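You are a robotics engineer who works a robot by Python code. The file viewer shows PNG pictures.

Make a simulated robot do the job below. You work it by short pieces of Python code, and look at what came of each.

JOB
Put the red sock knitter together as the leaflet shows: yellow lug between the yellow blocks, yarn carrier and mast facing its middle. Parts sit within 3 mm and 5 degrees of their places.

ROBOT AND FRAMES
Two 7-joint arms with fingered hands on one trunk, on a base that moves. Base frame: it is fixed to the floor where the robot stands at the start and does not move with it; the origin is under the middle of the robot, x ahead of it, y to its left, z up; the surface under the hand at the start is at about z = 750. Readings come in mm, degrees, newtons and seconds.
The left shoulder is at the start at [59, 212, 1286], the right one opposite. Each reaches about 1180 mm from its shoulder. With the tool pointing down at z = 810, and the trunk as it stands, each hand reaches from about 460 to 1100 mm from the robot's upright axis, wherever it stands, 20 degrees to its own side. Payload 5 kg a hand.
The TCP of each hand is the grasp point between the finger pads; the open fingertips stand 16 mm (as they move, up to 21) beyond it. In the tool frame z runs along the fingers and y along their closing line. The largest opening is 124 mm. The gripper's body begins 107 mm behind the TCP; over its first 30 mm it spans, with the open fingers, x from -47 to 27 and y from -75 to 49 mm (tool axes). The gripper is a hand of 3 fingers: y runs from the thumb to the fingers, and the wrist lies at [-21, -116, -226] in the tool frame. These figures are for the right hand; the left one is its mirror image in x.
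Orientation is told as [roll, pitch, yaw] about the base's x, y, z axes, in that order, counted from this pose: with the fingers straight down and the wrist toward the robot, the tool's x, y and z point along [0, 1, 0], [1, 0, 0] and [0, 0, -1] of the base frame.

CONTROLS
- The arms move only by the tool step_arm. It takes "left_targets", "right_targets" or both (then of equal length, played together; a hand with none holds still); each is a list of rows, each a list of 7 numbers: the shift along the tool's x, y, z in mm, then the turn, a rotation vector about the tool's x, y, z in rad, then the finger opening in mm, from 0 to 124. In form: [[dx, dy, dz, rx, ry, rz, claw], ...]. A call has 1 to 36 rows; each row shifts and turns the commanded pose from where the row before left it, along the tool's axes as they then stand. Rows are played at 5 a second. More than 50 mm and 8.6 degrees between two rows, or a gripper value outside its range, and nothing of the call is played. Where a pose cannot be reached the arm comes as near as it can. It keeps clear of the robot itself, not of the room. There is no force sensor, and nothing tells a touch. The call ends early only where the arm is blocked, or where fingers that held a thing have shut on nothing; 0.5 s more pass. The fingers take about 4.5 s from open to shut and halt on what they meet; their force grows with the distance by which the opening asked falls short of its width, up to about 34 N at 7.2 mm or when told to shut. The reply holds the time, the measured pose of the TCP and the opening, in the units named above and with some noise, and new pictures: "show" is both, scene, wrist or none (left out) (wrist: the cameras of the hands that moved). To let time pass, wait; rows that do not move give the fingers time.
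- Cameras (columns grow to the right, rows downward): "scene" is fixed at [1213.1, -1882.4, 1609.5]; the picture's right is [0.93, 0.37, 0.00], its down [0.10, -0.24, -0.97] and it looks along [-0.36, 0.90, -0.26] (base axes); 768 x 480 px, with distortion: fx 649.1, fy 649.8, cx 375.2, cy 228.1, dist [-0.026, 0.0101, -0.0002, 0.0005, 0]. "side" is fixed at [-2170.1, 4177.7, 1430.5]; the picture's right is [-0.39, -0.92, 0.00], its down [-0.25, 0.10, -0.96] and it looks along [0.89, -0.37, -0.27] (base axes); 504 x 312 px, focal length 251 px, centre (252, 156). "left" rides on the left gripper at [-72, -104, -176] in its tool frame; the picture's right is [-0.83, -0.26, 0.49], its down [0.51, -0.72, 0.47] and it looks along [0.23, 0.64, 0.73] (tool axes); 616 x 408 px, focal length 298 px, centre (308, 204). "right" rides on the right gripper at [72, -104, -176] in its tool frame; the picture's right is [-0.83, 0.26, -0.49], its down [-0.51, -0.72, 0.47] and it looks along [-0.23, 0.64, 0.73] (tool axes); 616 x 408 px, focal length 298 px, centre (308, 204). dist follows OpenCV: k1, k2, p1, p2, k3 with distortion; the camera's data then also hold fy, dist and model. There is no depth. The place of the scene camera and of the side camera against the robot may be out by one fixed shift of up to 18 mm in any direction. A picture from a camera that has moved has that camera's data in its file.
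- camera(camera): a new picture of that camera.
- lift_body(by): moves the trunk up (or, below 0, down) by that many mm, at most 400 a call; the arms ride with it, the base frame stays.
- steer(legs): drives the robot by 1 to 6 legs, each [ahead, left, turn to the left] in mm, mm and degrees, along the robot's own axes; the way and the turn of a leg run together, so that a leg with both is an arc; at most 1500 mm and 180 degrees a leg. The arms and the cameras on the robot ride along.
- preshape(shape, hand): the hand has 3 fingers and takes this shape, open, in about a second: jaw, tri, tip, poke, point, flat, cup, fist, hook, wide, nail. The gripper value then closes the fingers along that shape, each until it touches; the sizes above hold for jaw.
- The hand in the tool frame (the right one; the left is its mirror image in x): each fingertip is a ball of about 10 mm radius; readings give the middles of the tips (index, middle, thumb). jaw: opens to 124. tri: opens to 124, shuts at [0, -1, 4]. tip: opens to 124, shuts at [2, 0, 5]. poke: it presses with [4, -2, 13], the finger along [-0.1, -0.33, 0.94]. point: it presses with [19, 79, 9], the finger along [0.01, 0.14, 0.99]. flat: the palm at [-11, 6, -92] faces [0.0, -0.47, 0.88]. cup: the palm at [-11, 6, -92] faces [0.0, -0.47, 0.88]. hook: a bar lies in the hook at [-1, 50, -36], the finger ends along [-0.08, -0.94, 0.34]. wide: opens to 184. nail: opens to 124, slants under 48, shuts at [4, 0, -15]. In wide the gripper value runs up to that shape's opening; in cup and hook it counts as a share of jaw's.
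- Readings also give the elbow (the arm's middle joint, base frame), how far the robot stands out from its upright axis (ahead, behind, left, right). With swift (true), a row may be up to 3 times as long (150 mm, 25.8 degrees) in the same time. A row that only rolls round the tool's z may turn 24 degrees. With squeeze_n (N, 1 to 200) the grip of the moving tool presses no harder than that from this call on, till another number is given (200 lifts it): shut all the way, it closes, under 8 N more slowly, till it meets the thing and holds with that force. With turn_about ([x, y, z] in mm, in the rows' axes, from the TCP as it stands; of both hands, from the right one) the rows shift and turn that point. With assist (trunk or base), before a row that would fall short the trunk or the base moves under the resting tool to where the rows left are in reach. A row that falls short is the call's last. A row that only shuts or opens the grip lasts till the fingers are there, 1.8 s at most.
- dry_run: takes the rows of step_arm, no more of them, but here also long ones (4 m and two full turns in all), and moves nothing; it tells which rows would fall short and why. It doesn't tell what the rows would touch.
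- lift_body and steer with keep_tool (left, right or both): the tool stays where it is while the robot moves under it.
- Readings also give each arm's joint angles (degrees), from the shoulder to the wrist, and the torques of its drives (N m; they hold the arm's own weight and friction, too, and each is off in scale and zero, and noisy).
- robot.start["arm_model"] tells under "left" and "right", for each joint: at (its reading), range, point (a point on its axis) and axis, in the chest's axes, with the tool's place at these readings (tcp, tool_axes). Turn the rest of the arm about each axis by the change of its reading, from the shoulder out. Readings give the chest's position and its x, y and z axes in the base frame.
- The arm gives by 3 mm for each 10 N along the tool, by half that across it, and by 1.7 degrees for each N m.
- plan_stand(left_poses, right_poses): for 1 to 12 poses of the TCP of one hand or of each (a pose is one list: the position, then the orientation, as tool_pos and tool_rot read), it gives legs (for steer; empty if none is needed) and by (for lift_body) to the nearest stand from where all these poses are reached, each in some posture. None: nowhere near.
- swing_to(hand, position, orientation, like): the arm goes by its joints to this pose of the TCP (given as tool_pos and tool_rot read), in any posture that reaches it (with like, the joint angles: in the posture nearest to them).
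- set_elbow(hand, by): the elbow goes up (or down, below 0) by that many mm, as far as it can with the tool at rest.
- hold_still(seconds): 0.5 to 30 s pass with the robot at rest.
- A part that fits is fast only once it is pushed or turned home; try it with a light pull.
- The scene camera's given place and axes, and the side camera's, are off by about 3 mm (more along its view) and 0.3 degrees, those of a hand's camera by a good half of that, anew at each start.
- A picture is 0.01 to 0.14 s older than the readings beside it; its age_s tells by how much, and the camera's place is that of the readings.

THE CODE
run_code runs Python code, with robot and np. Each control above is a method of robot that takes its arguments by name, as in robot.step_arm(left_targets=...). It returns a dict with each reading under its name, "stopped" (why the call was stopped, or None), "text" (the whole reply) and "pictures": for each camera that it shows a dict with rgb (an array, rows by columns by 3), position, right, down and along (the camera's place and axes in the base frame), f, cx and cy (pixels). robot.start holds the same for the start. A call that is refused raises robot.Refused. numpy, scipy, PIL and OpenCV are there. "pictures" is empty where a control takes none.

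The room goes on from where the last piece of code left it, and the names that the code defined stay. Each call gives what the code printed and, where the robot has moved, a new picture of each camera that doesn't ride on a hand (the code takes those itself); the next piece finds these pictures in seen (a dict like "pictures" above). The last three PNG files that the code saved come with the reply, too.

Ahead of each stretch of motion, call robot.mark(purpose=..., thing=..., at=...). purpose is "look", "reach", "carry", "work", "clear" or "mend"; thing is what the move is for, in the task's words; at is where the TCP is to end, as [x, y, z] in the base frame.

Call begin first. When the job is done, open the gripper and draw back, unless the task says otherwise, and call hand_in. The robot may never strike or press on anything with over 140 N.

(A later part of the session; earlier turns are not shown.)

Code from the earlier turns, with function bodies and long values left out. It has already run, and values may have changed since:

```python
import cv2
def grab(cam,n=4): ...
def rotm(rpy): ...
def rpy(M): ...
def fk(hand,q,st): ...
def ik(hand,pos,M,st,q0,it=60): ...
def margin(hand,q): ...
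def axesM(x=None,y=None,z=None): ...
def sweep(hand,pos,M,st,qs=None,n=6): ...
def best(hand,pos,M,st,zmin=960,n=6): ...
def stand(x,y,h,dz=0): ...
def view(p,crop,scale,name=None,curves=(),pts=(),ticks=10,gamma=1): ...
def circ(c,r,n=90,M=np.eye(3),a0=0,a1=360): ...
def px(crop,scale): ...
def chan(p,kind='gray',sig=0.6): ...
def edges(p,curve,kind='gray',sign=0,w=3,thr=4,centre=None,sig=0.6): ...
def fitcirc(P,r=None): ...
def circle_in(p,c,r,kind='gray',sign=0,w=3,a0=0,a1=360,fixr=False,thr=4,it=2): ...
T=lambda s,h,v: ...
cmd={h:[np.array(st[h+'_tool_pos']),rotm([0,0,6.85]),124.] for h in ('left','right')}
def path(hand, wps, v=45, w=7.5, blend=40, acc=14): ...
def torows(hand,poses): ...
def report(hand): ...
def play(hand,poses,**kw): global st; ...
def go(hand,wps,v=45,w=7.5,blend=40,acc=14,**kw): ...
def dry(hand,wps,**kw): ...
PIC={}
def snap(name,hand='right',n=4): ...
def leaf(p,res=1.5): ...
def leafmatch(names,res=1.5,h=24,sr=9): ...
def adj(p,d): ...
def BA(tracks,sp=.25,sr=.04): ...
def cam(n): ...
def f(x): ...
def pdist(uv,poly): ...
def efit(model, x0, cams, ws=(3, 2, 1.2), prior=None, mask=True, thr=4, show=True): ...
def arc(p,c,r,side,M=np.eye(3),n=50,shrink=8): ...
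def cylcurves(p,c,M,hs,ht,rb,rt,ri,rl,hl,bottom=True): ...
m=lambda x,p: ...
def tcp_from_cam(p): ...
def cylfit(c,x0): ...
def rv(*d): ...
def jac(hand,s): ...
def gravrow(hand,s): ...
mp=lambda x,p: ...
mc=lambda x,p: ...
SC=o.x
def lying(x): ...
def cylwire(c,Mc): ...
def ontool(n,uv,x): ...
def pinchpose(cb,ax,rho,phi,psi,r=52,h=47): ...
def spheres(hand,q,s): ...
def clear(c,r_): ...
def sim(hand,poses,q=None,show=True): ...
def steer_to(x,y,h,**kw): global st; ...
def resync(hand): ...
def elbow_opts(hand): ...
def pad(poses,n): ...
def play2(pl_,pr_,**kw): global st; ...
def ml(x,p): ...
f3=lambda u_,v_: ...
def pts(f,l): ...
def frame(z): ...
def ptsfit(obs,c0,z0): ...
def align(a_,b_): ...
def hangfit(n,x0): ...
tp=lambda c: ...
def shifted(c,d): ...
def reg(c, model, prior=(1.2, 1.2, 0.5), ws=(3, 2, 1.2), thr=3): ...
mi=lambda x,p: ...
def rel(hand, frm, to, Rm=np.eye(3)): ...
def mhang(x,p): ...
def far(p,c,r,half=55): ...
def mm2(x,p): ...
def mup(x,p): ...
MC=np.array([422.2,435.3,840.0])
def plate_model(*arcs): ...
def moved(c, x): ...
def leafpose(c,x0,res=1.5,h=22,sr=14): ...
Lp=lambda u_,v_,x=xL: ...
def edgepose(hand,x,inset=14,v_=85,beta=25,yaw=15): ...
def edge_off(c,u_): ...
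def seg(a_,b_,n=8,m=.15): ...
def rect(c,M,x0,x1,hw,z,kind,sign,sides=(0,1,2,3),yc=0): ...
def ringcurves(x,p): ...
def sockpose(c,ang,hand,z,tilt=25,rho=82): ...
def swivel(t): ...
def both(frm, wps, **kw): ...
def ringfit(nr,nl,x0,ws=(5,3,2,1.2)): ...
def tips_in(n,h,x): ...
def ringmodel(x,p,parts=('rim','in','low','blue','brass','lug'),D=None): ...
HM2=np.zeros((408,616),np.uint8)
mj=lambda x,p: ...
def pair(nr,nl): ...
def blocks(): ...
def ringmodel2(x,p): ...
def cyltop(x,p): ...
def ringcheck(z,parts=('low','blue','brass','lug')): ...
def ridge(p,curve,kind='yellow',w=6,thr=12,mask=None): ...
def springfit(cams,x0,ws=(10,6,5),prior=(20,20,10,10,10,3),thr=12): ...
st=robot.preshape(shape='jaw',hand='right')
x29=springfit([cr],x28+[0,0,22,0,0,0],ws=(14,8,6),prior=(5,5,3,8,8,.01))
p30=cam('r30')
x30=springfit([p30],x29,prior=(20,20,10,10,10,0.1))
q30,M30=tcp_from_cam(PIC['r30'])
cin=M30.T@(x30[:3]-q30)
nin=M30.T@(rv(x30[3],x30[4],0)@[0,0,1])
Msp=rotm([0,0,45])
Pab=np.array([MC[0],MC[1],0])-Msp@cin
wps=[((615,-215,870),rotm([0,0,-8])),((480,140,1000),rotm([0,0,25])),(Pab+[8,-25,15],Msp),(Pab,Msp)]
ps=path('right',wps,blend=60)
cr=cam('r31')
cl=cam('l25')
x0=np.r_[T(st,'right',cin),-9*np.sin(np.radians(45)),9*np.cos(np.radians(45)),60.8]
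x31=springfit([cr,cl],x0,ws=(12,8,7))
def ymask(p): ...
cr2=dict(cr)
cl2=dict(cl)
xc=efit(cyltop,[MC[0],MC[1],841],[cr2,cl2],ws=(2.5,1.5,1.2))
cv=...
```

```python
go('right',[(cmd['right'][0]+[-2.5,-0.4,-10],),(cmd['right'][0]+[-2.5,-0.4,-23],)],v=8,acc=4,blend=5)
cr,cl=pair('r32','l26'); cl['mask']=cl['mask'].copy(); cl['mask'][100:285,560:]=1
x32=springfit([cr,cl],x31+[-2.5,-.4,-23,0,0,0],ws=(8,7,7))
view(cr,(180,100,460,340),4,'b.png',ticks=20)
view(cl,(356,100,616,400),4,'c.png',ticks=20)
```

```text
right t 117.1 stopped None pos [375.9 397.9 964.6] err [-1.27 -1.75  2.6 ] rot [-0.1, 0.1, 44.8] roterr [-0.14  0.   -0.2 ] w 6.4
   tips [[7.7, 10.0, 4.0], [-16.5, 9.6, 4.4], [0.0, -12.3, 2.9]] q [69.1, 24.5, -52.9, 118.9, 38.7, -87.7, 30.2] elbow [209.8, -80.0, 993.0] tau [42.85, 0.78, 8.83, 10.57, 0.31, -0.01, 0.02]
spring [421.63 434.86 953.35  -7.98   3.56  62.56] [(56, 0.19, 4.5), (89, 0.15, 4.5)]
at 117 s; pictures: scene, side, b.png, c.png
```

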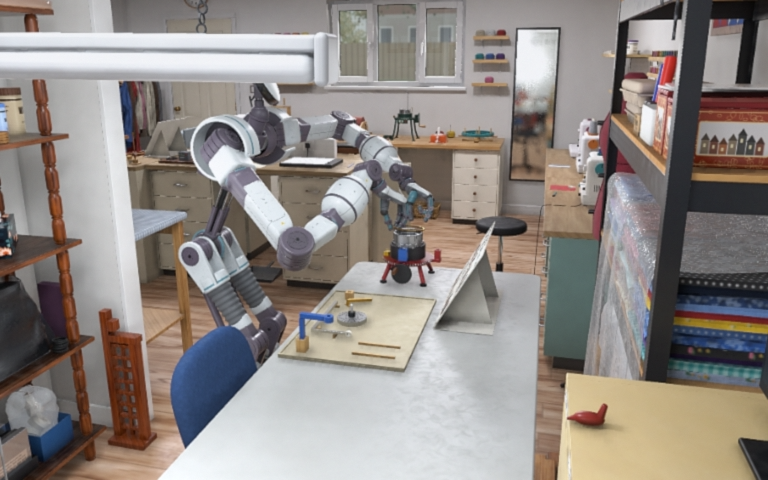

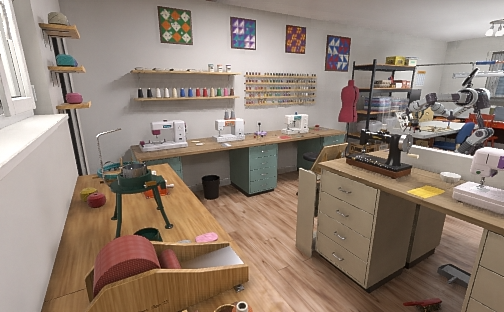

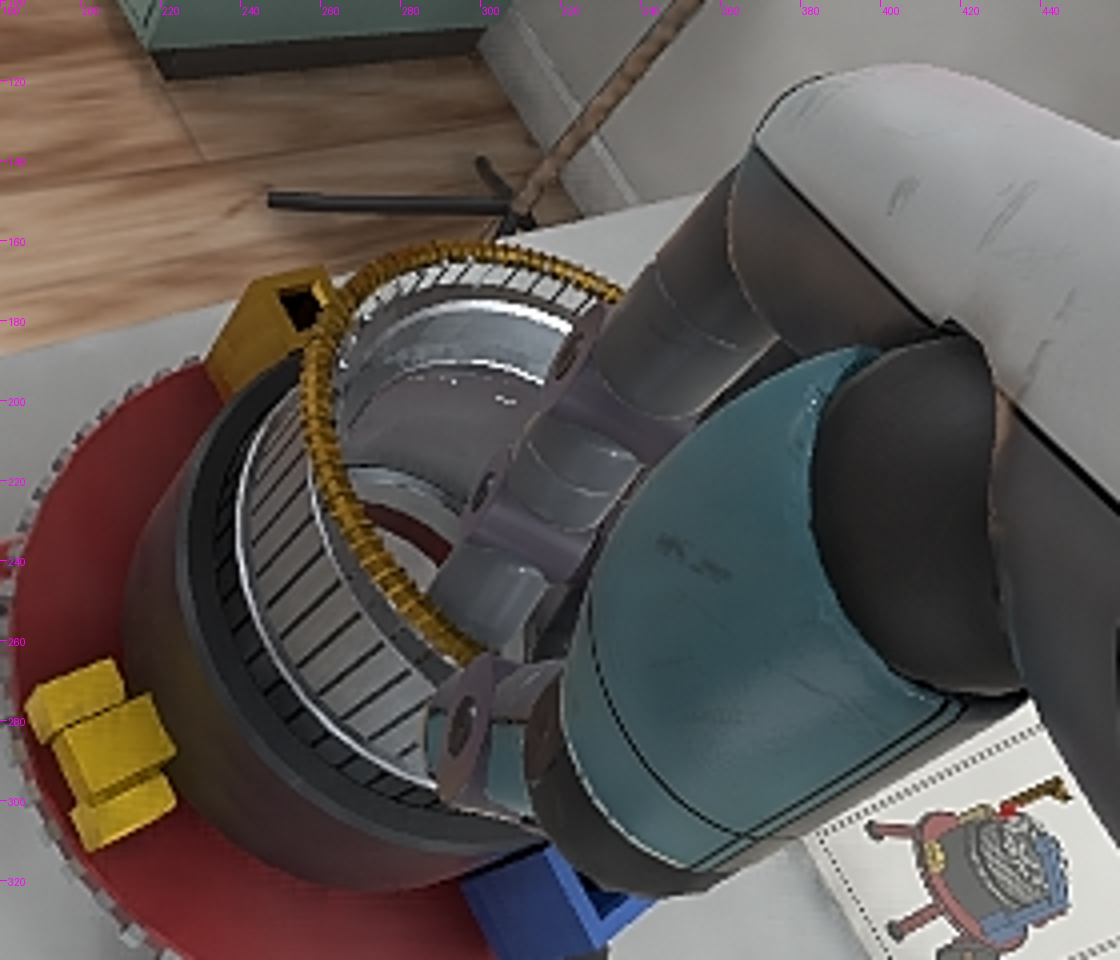

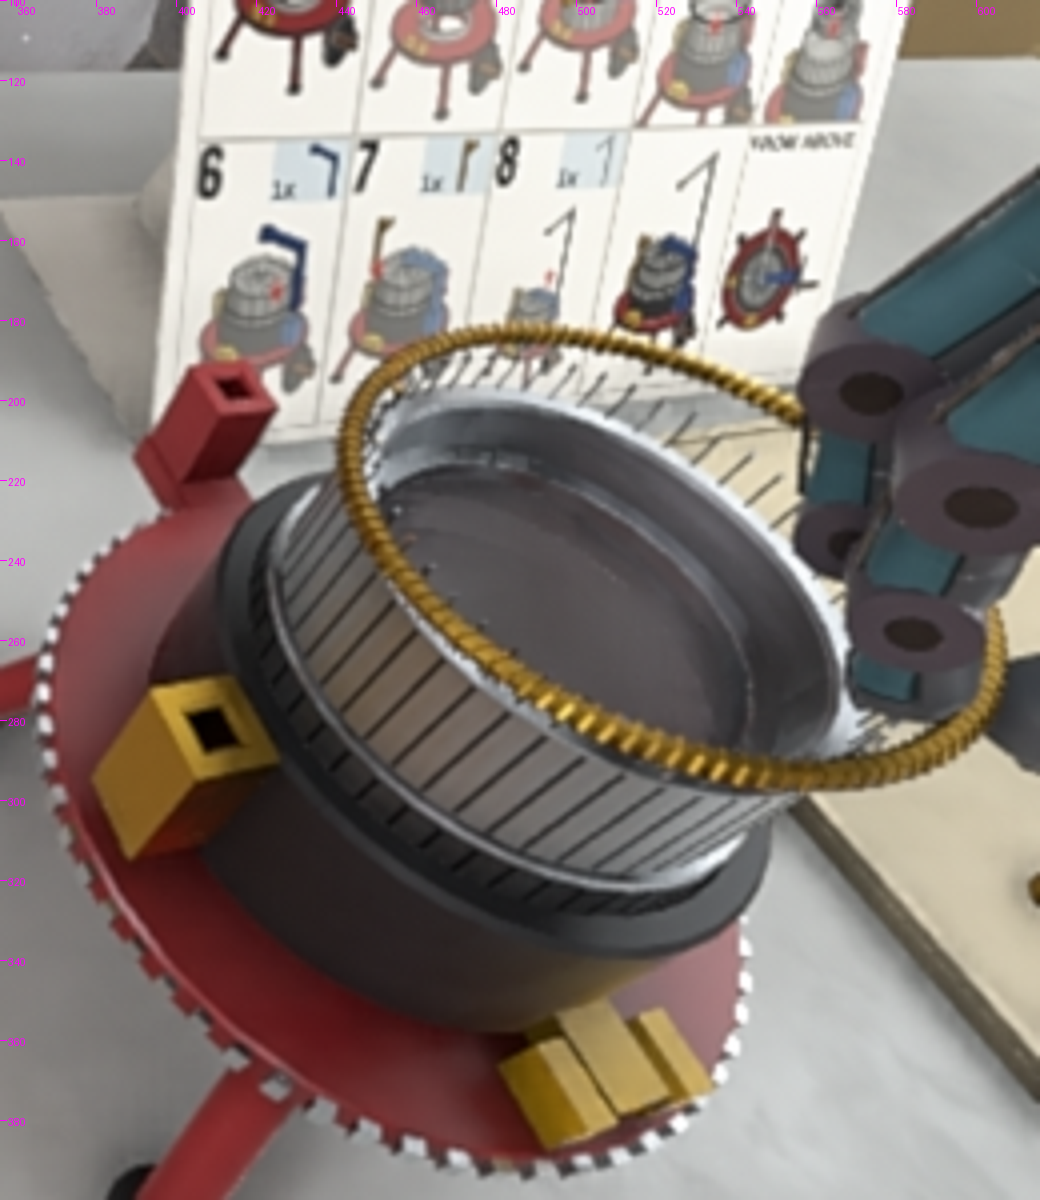

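```python
robot.mark(purpose='clear',thing='spring ring',at=[377,399,975])
p0=cmd['right'][0].copy()
play('right',[(p0+[0,0,2.5],Msp,0),(p0+[0,0,2.5],Msp,22),(p0+[0,0,7],Msp,26),(p0+[0,0,14],Msp,30)])
cr,cl=pair('r33','l27')
view(cr,(180,100,460,340),4,'b.png',ticks=20)
view(cl,(356,100,616,400),4,'c.png',ticks=20)
```

```text
right t 119.0 stopped None pos [374.7 398.6 975.1] err [-2.47 -1.05 -0.9 ] rot [0.0, 0.2, 44.7] roterr [-0.14  0.14 -0.3 ] w 29.4
   tips [[8.9, 24.2, 4.8], [-16.8, 25.4, 4.7], [0.4, -26.3, 2.7]] q [69.9, 24.1, -52.4, 119.2, 39.4, -88.9, 30.5] elbow [213.3, -79.4, 998.1] tau [49.03, -0.96, 11.56, 11.34, -0.51, 0.9, 0.22]
at 119 s; pictures: scene, side, b.png, c.png
```

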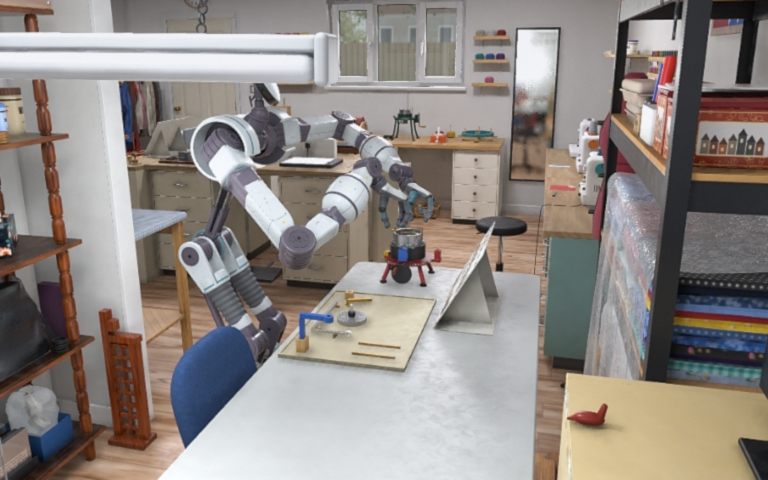

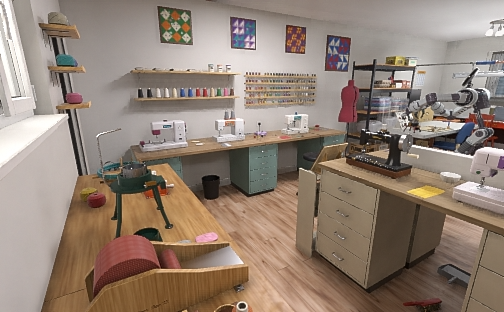

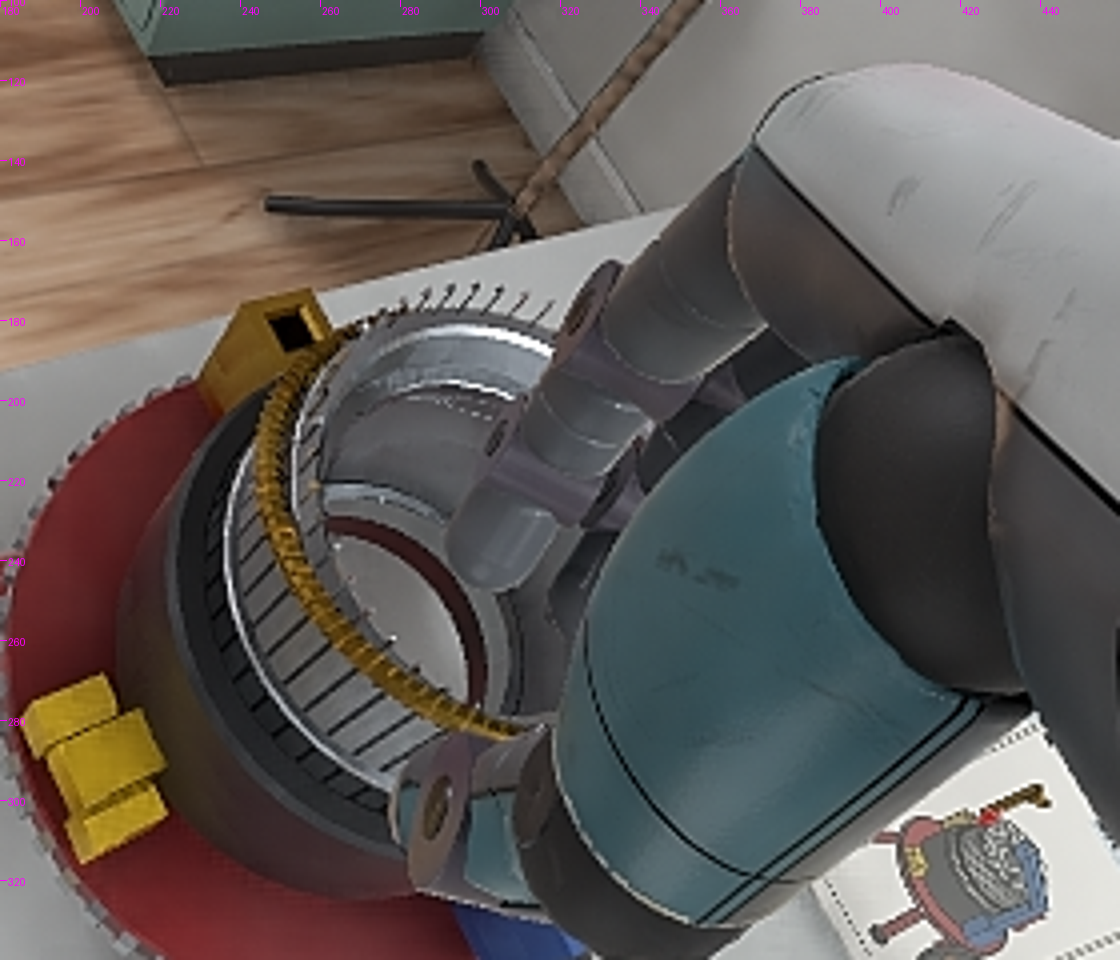

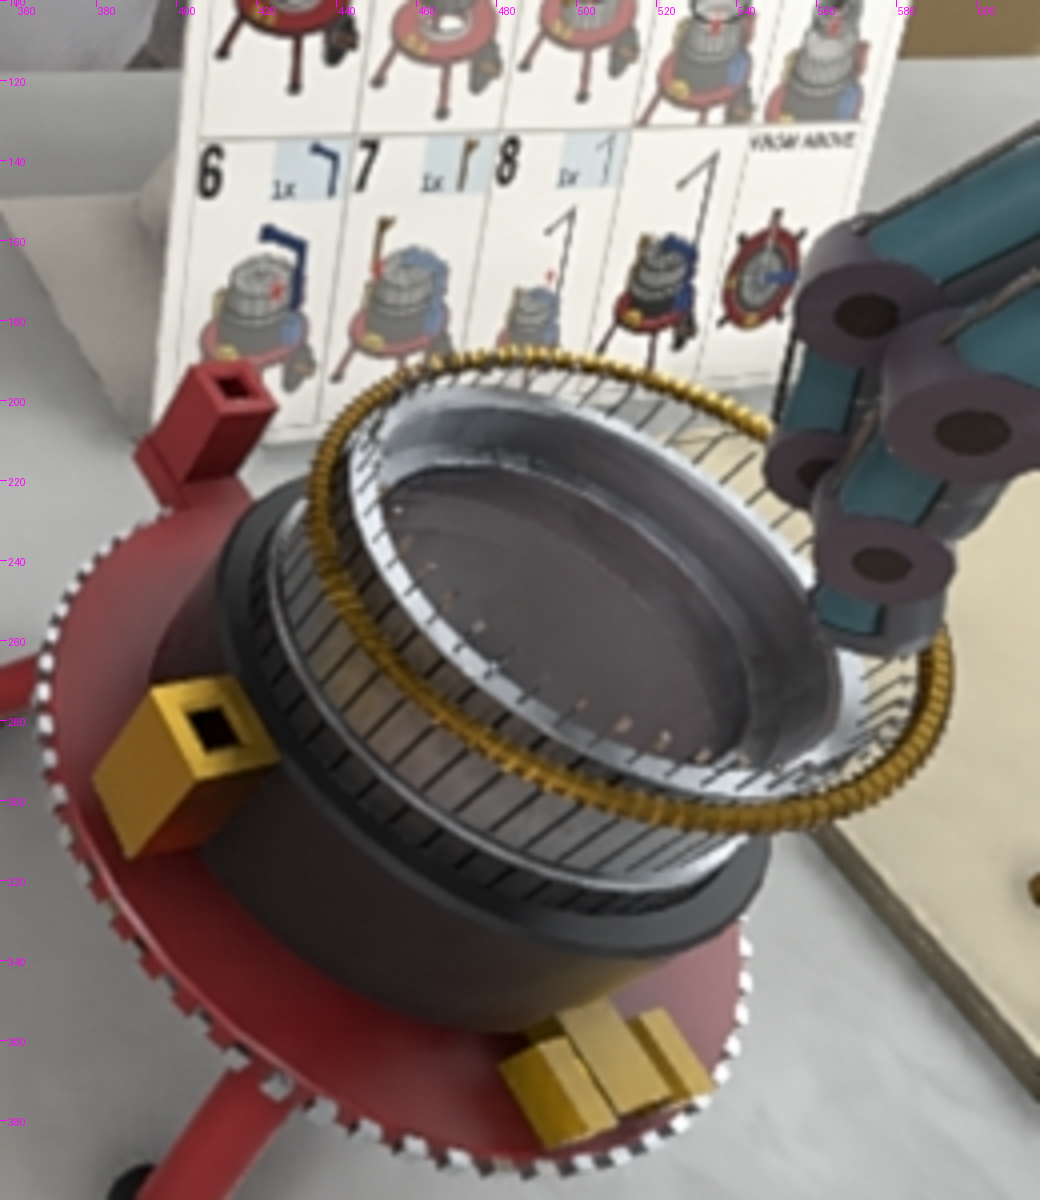

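```python
cl['mask']=cl['mask'].copy(); cl['mask'][100:262,548:]=1
cr['mask']=cr['mask'].copy(); cr['mask'][:200,:]=1
x33=springfit([cr,cl],[423,437,938,-10,7,62.6],ws=(12,8,7),prior=(20,20,10,10,10,.3))
n33=rv(x33[3],x33[4],0)@[0,0,1]; print('tilt',np.degrees(np.arccos(n33[2])),'low dir',np.degrees(np.arctan2(n33[1],n33[0])))
C=circ(x33[:3],x33[5],25,rv(x33[3],x33[4],0))
xc=efit(cyltop,[MC[0],MC[1],841],[dict(cl,mask=(cl['mask']>0)|(ymask(cl)>0))],ws=(2,1.5,1.2),prior=np.array([2,2,.2]))
for c in C: d=c-xc; print(round(np.degrees(np.arctan2(d[1],d[0]))),round(np.hypot(d[0],d[1]),1),round(c[2],1))
cv=[circ(x33[:3],x33[5],100,rv(x33[3],x33[4],0))]
view(cr,(180,100,460,340),4,'b.png',ticks=20,curves=cv)
view(cl,(356,100,616,400),4,'c.png',ticks=20,curves=cv)
sc=adj(grab('scene',10),SC); view(sc,(370,200,450,270),12,'a.png',curves=cv)
```

```text
spring [422.49 436.4  939.69 -13.38  -0.58  61.48] [(27, 0.19, 5.0), (102, 0.18, 4.4)]
tilt 13.391470169724675 low dir 92.49113424527891
fit [421.79 437.14 841.35] +- [0.14 0.16 0.15]
    [(46, -0.06, 0.12), (35, -0.18, 0.22)]
-1 62.2 940.3
13 61.9 936.8
27 61.4 933.4
41 60.8 930.4
56 60.1 928.0
71 59.5 926.4
85 59.1 925.5
100 59.0 925.6
115 59.1 926.6
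130 59.4 928.3
145 59.8 930.8
159 60.3 933.9
174 60.6 937.3
-172 60.9 940.9
-158 60.9 944.4
-144 60.8 947.6
-129 60.7 950.3
-115 60.5 952.3
-100 60.5 953.5
-86 60.6 953.9
-71 60.9 953.4
-57 61.2 952.0
-42 61.6 949.9
-28 62.0 947.1
-14 62.2 943.8
-1 62.2 940.3
at 119 s; pictures: b.png, c.png, a.png
```

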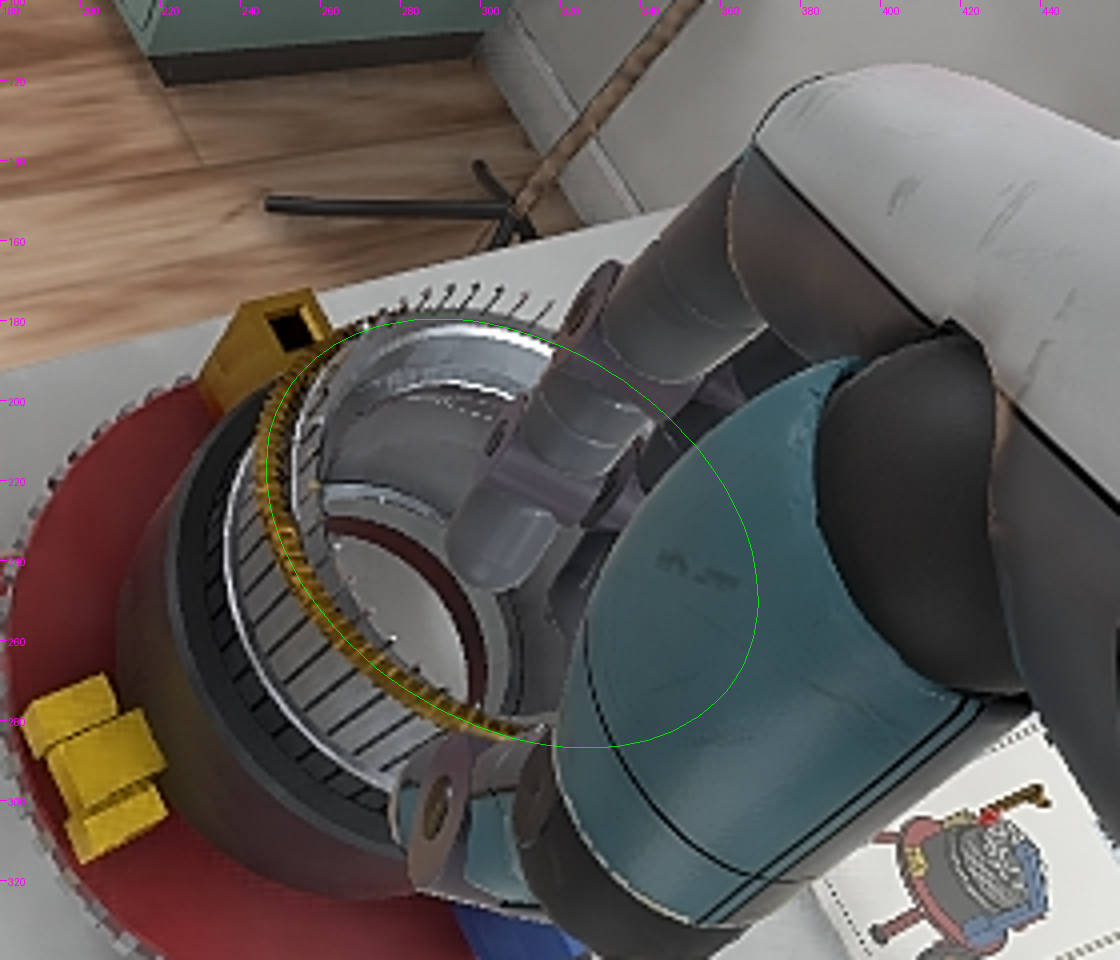

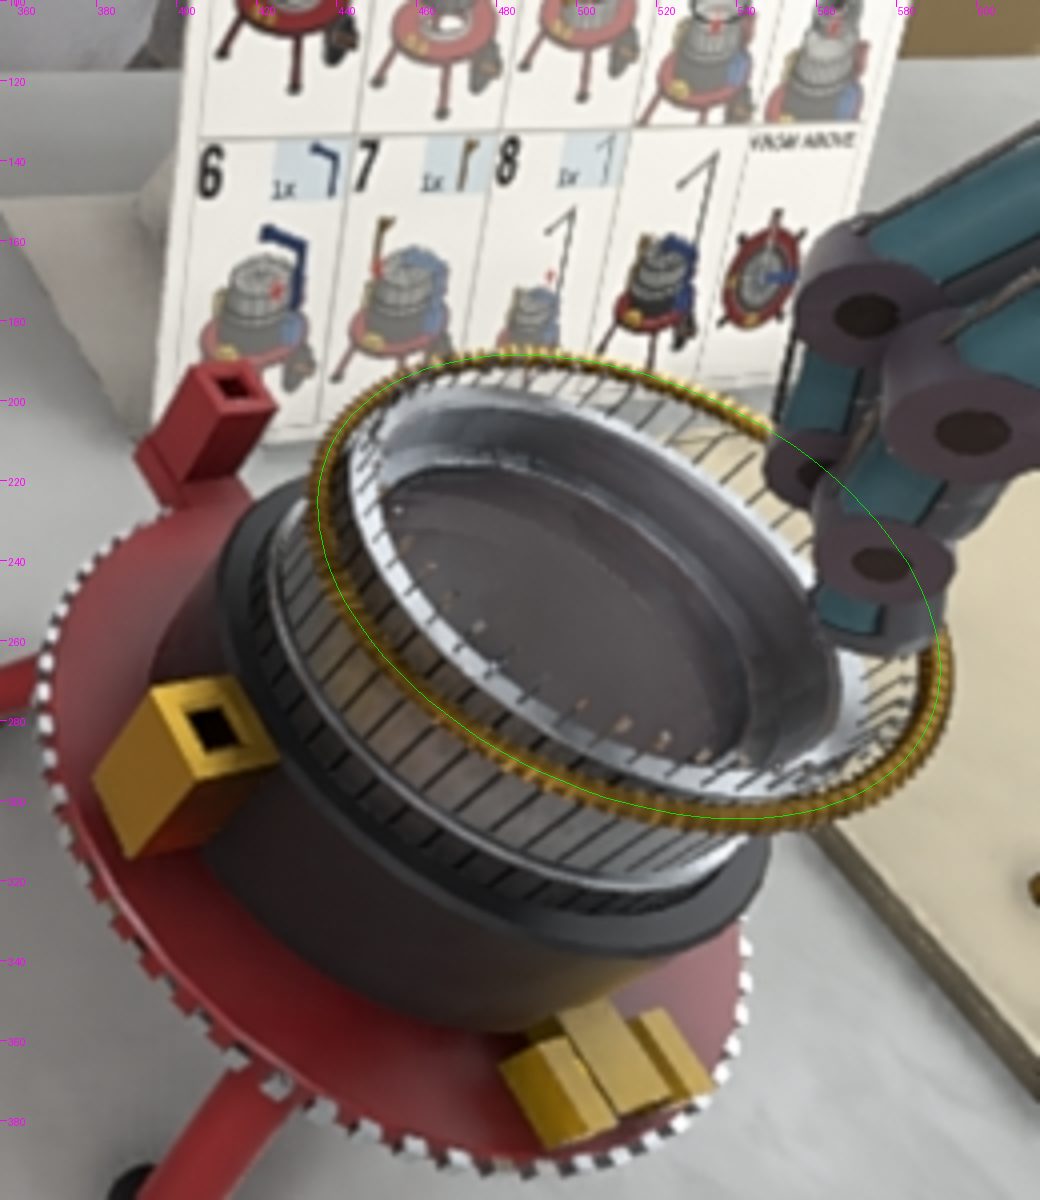

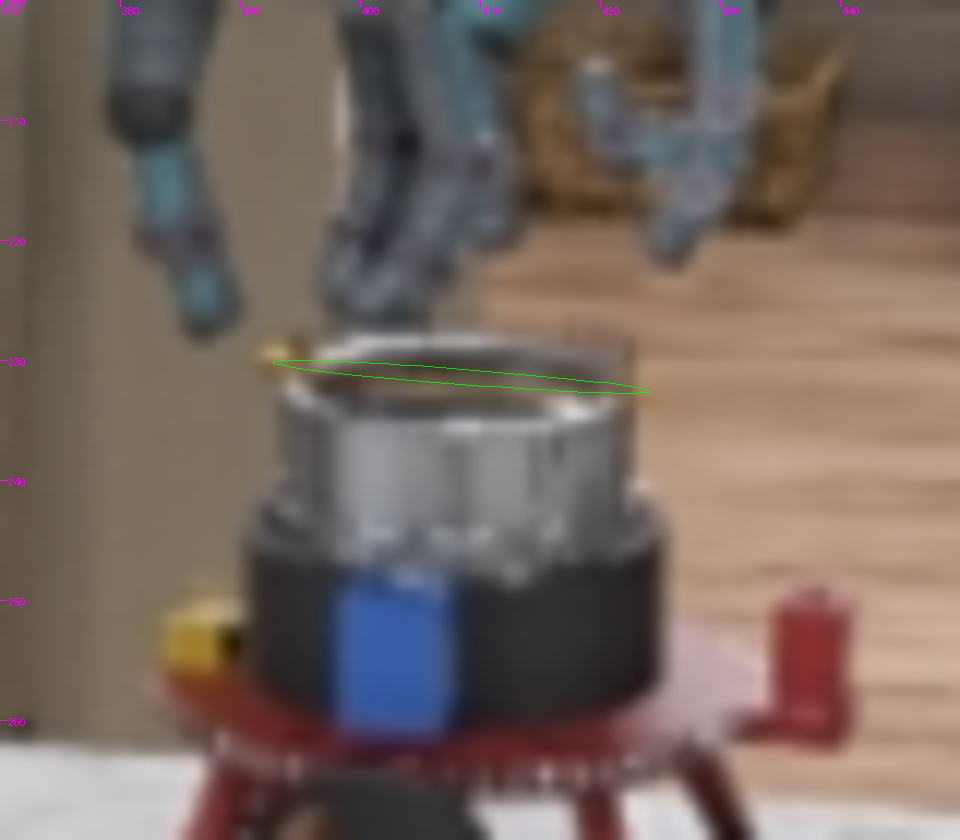

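```python
for n in ['l23','l24','l25','l26','l27']: print(cam(n)['position'],cam(n)['along']*100)
cl=cam('l27'); cr=cam('r33')
view(cl,(440,175,570,245),9,'a.png',ticks=10,curves=[circ(np.array([421.8,437.1,z]),r_,200) for z,r_ in [(950,56)]])
view(cam('l24'),(440,175,590,285),8,'b.png',ticks=10,curves=[circ(np.array([421.8,437.1,z]),r_,200) for z,r_ in [(950,56),(937,56.8)]])
view(cr,(230,165,330,300),9,'c.png',ticks=10)
```

```text
[ 294.92  671.79 1124.06] [ 66.51 -22.05 -71.35]
[ 294.92  671.79 1124.06] [ 66.51 -22.05 -71.35]
[ 294.52  671.29 1123.56] [ 66.5  -22.05 -71.35]
[ 294.22  671.09 1124.06] [ 66.53 -22.19 -71.28]
[ 294.52  671.09 1123.66] [ 66.5  -22.19 -71.31]
at 119 s; pictures: a.png, b.png, c.png
```

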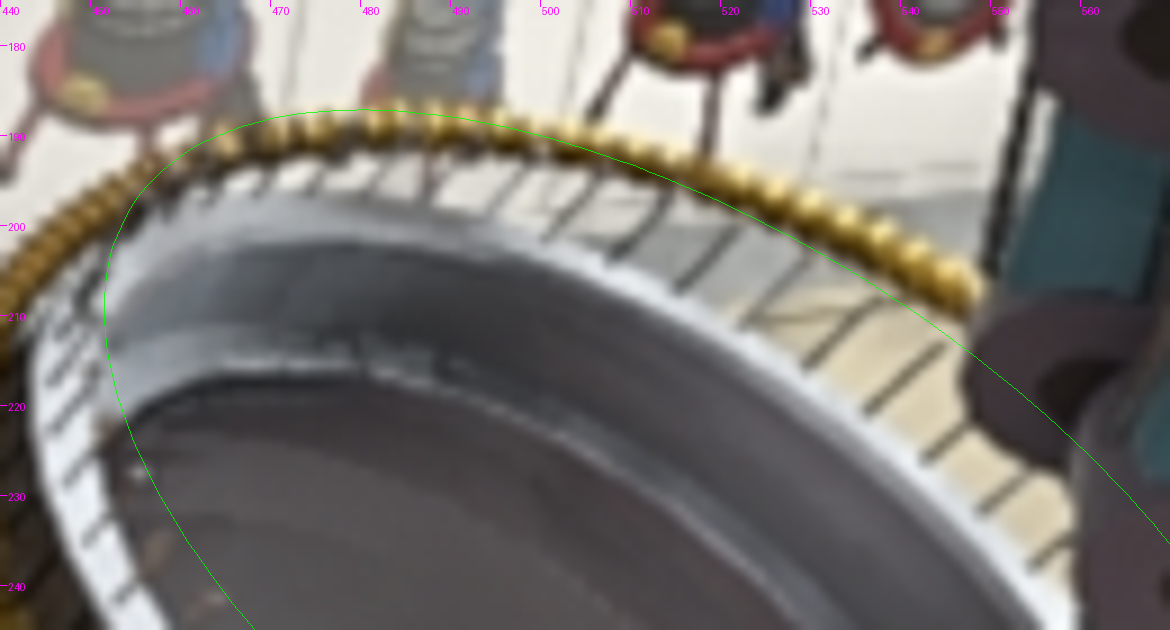

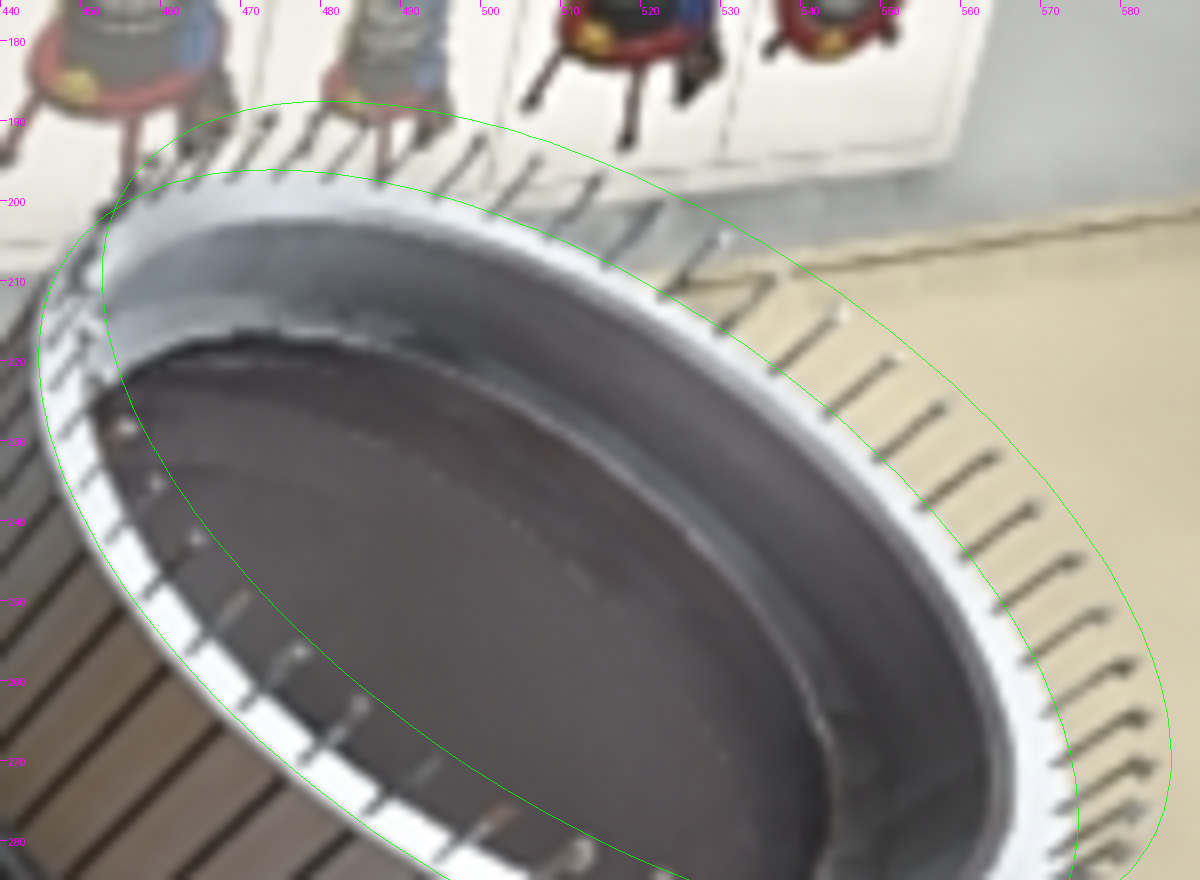

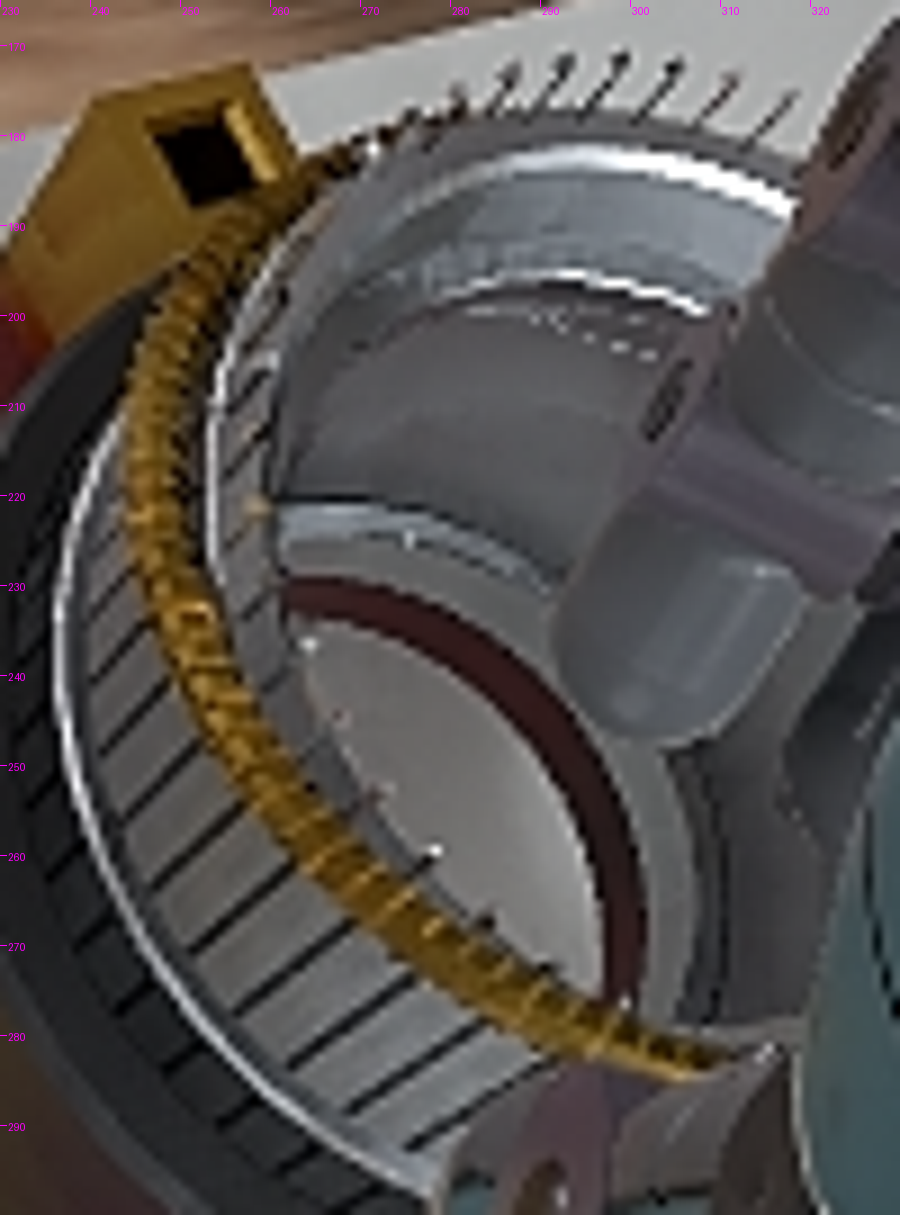

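```python
AX=np.array([421.9,436.6,0])
Ml=rotm([-40,0,2.5]); ur=np.array([np.cos(np.radians(92.5)),np.sin(np.radians(92.5)),0])
tl=np.array(st['left_fingertips']); mid=(tl[0]+tl[2])/2
Pl=lambda d,z: AX+ur*d+[0,0,z]-Ml@mid
wps=[(Pl(95,916),Ml),(Pl(65,914),Ml)]
ps=path('left',wps,v=25,acc=8); sim('left',ps)
robot.mark(purpose='mend',thing='spring ring',at=[float(v) for v in Pl(60,932).round()])
go('left',wps,v=25,acc=8)
cr,cl=pair('r34','l28')
tips=T(st,'left',st['left_fingertips']); print(tips,[np.hypot(*(t-AX)[:2]) for t in tips])
view(cr,(190,110,350,270),6,'b.png',ticks=10,pts=tips)
view(cl,(220,130,520,400),4,'c.png',ticks=20,pts=tips)
```

```text
q [ 109.82   64.71 -113.42  112.46   60.89  -14.96   74.37] margin 32 elbow [ -18.17  912.38 1258.72] wrist [ 297.62  661.12 1075.76]
   {('tips', 'camring'): (4, 7), ('tips', 'cyl'): (-12, 7), ('tips', 'plate'): (43, 7), ('knuck', 'camring'): (35, 7), ('knuck', 'cyl'): (39, 7), ('thumb', 'cyl'): (43, 7)}
left t 121.0 stopped None pos [420.5 506.6 915.3] err [ 0.23  1.73 -1.36] rot [-39.7, 0.3, 2.5] roterr [ 0.29  0.31 -0.  ] w 40.5
   tips [[-1.3, 29.9, 4.7], [13.2, -4.7, -57.7], [-0.3, -32.6, 3.6]] q [108.3, 65.0, -111.4, 112.3, 63.0, -15.9, 71.7] elbow [-16.9, 916.3, 1251.3] tau [29.48, 0.04, 20.02, 1.8, -0.08, 1.82, 0.15]
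[[450.53 503.9  912.36]
 [413.94 553.37 951.29]
 [388.03 502.65 912.89]] [np.float64(73.14163139081461), np.float64(117.04229340780978), np.float64(74.22815802449254)]
at 121 s; pictures: scene, side, b.png, c.png
```

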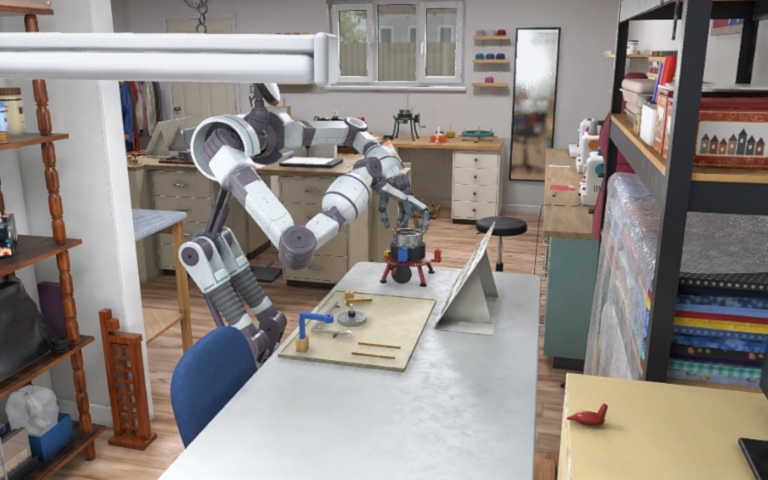

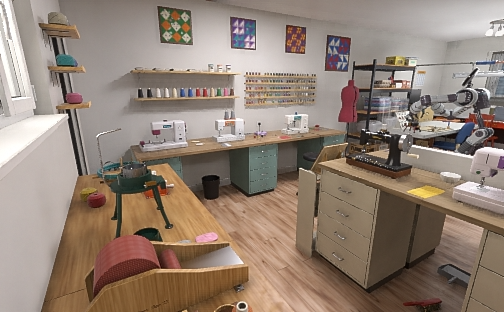

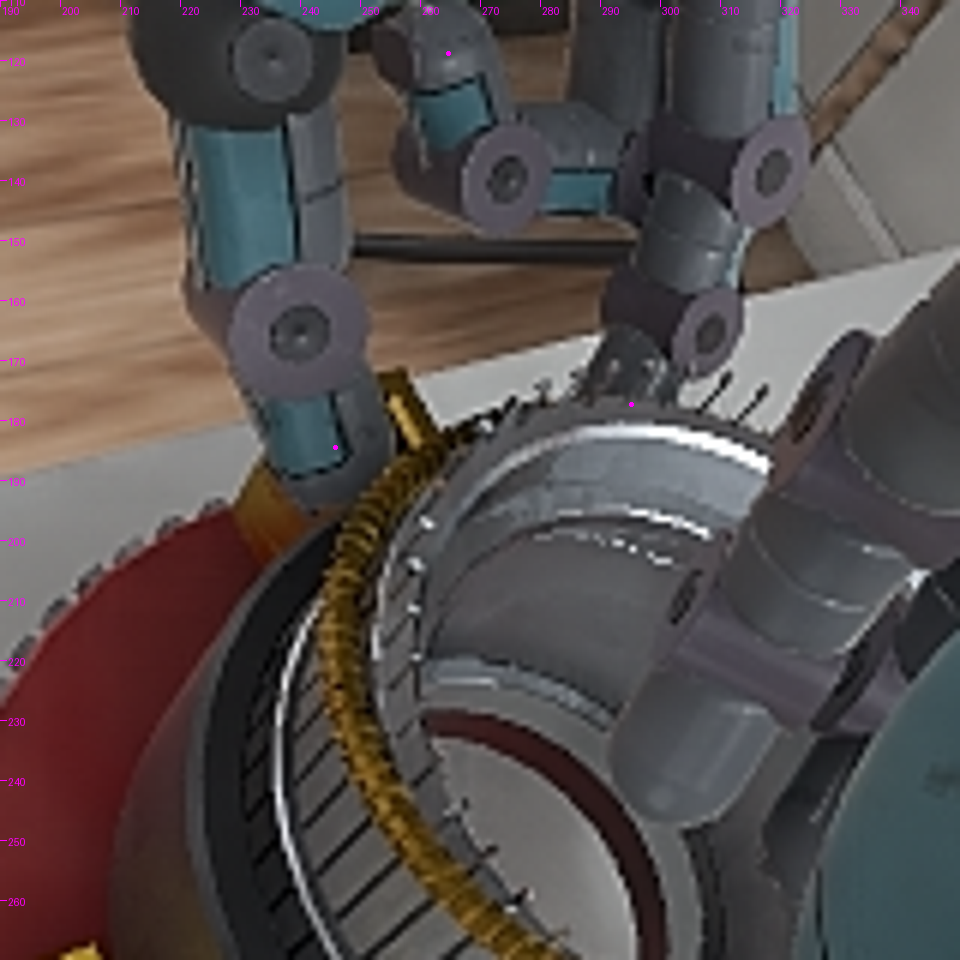

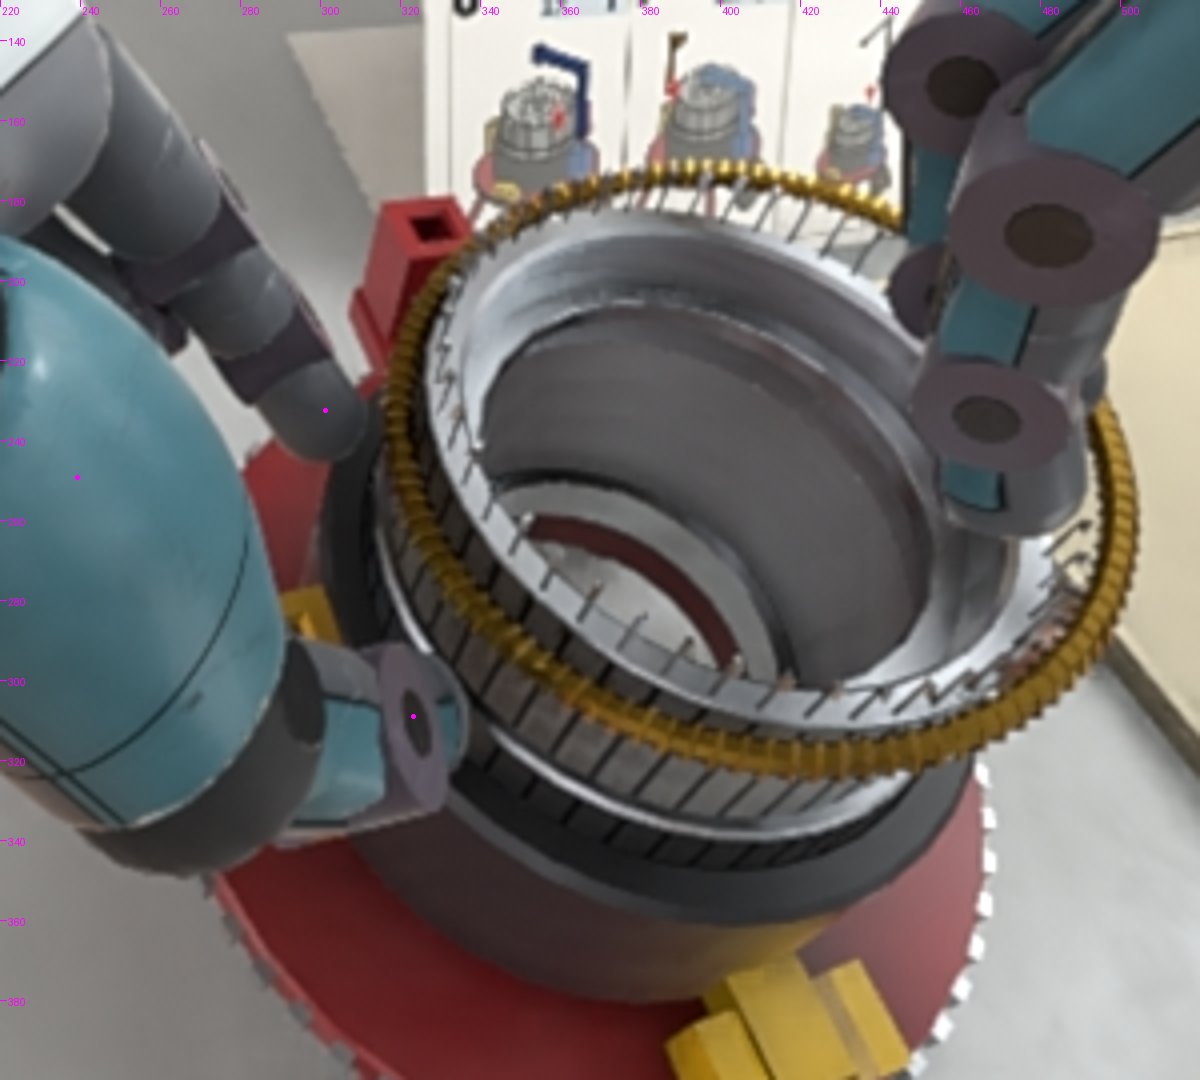

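```python
cl['mask']=cl['mask'].copy(); cl['mask'][100:228,442:]=1; cl['mask'][228:266,442:492]=1
cr['mask']=cr['mask'].copy(); cr['mask'][:200,:]=1
xc=efit(cyltop,[MC[0],MC[1],841],[dict(cl,mask=(cl['mask']>0)|(ymask(cl)>0))],ws=(2.5,1.5,1.2),prior=np.array([2,2,.3]))
c27=cam('l27'); c27['mask']=HM2[:,::-1].copy(); c27['mask'][100:262,548:]=1
x34=springfit([cr,cl,c27],x33,ws=(8,7),prior=(20,20,10,10,10,1))
q,M=tcp_from_cam(PIC['l28']); tips=q+np.array(st['left_fingertips'])@M.T
print(tips,[np.hypot(*(t-xc)[:2]) for t in tips])
cv=[circ(x34[:3],x34[5],100,rv(x34[3],x34[4],0)),circ(xc+[0,0,95.6],56.8,100),circ(xc+[0,0,60],60,100)]
view(cl,(220,130,520,400),4,'c.png',ticks=20,pts=tips,curves=cv)
```

```text
fit [422.66 436.69 840.36] +- [0.12 0.09 0.16]
    [(45, 0.06, 0.19), (23, 0.18, 0.28)]
spring [421.66 438.37 940.84 -13.34  -1.12  60.66] [(30, 2.27, 4.5), (100, 0.38, 4.1), (102, 0.16, 4.3)]
[[451.44 503.36 912.07]
 [414.82 552.96 950.81]
 [388.93 502.16 912.5 ]] [np.float64(72.61543913448118), np.float64(116.53135836469325), np.float64(73.65166558482179)]
at 121 s; pictures: c.png
```

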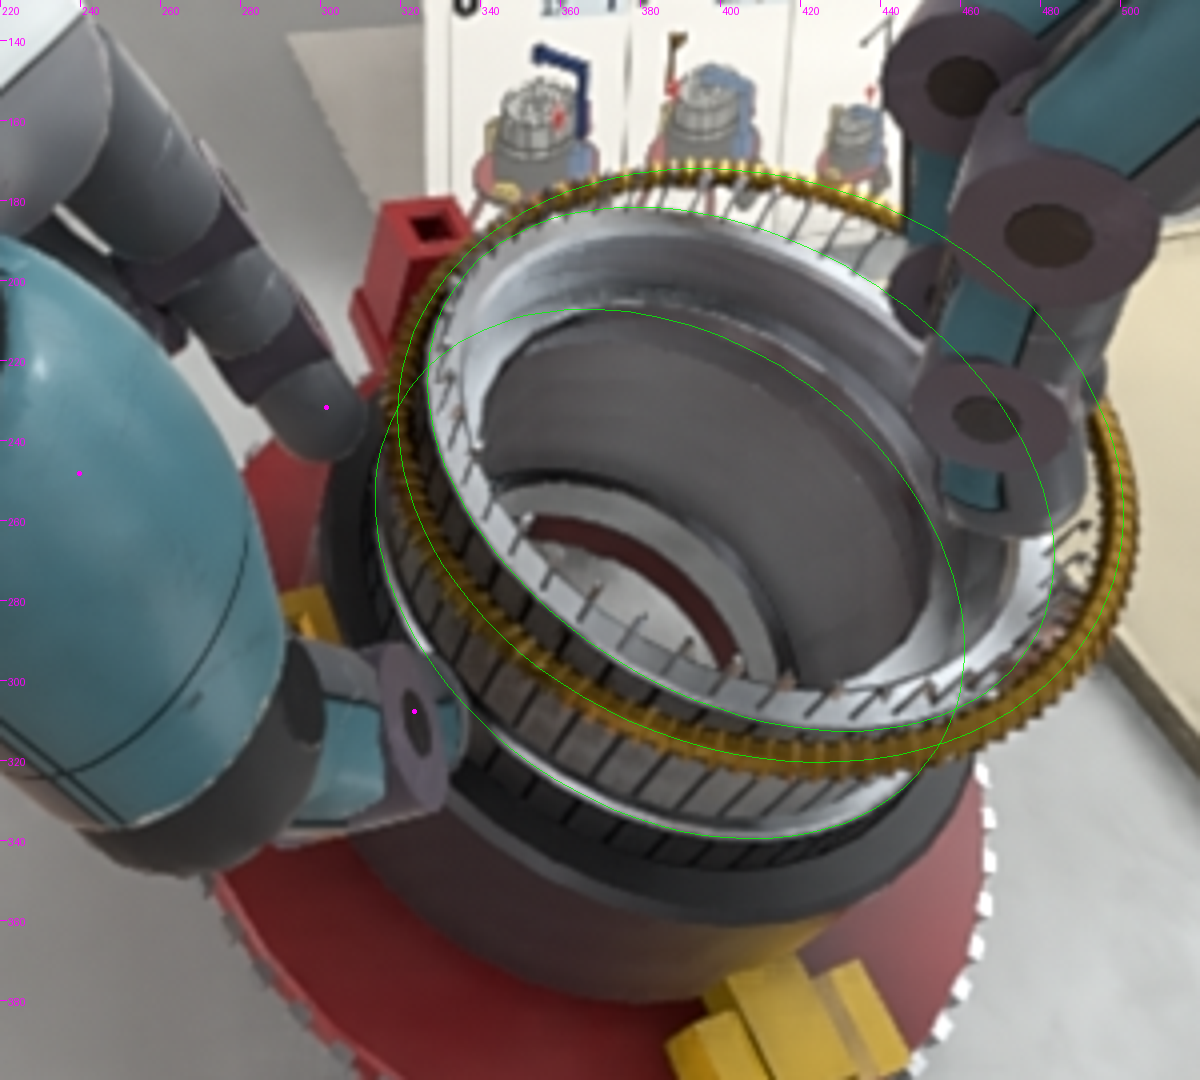

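```python
p0=cmd['left'][0].copy()
go('left',[(p0-6.3*ur+[0,0,3],),(p0-6.3*ur+[0,0,22],)],v=5,acc=3,blend=2)
cr,cl=pair('r35','l29')
q,M=tcp_from_cam(PIC['l29']); tips=q+np.array(st['left_fingertips'])@M.T
print(tips,[np.hypot(*(t-xc)[:2]) for t in tips])
view(cr,(190,110,370,320),5,'b.png',ticks=10)
view(cl,(220,130,520,400),4,'c.png',ticks=20)
```

```text
left t 122.7 stopped None pos [419.  499.9 937.8] err [-1.55  1.32 -0.86] rot [-39.9, 0.4, 2.5] roterr [ 0.08  0.4  -0.  ] w 40.5
   tips [[-1.3, 29.9, 4.7], [13.2, -4.7, -57.7], [0.3, -30.8, 3.4]] q [109.3, 65.6, -110.0, 114.1, 63.9, -18.3, 72.1] elbow [-23.4, 917.5, 1261.1] tau [30.96, -2.86, 21.14, 4.07, 0.12, 2.74, 0.25]
[[449.19 496.63 934.8 ]
 [412.62 546.23 973.58]
 [388.46 496.09 935.07]] [np.float64(65.55087296519827), np.float64(110.00291223652663), np.float64(68.54646514726645)]
at 123 s; pictures: scene, side, b.png, c.png
```

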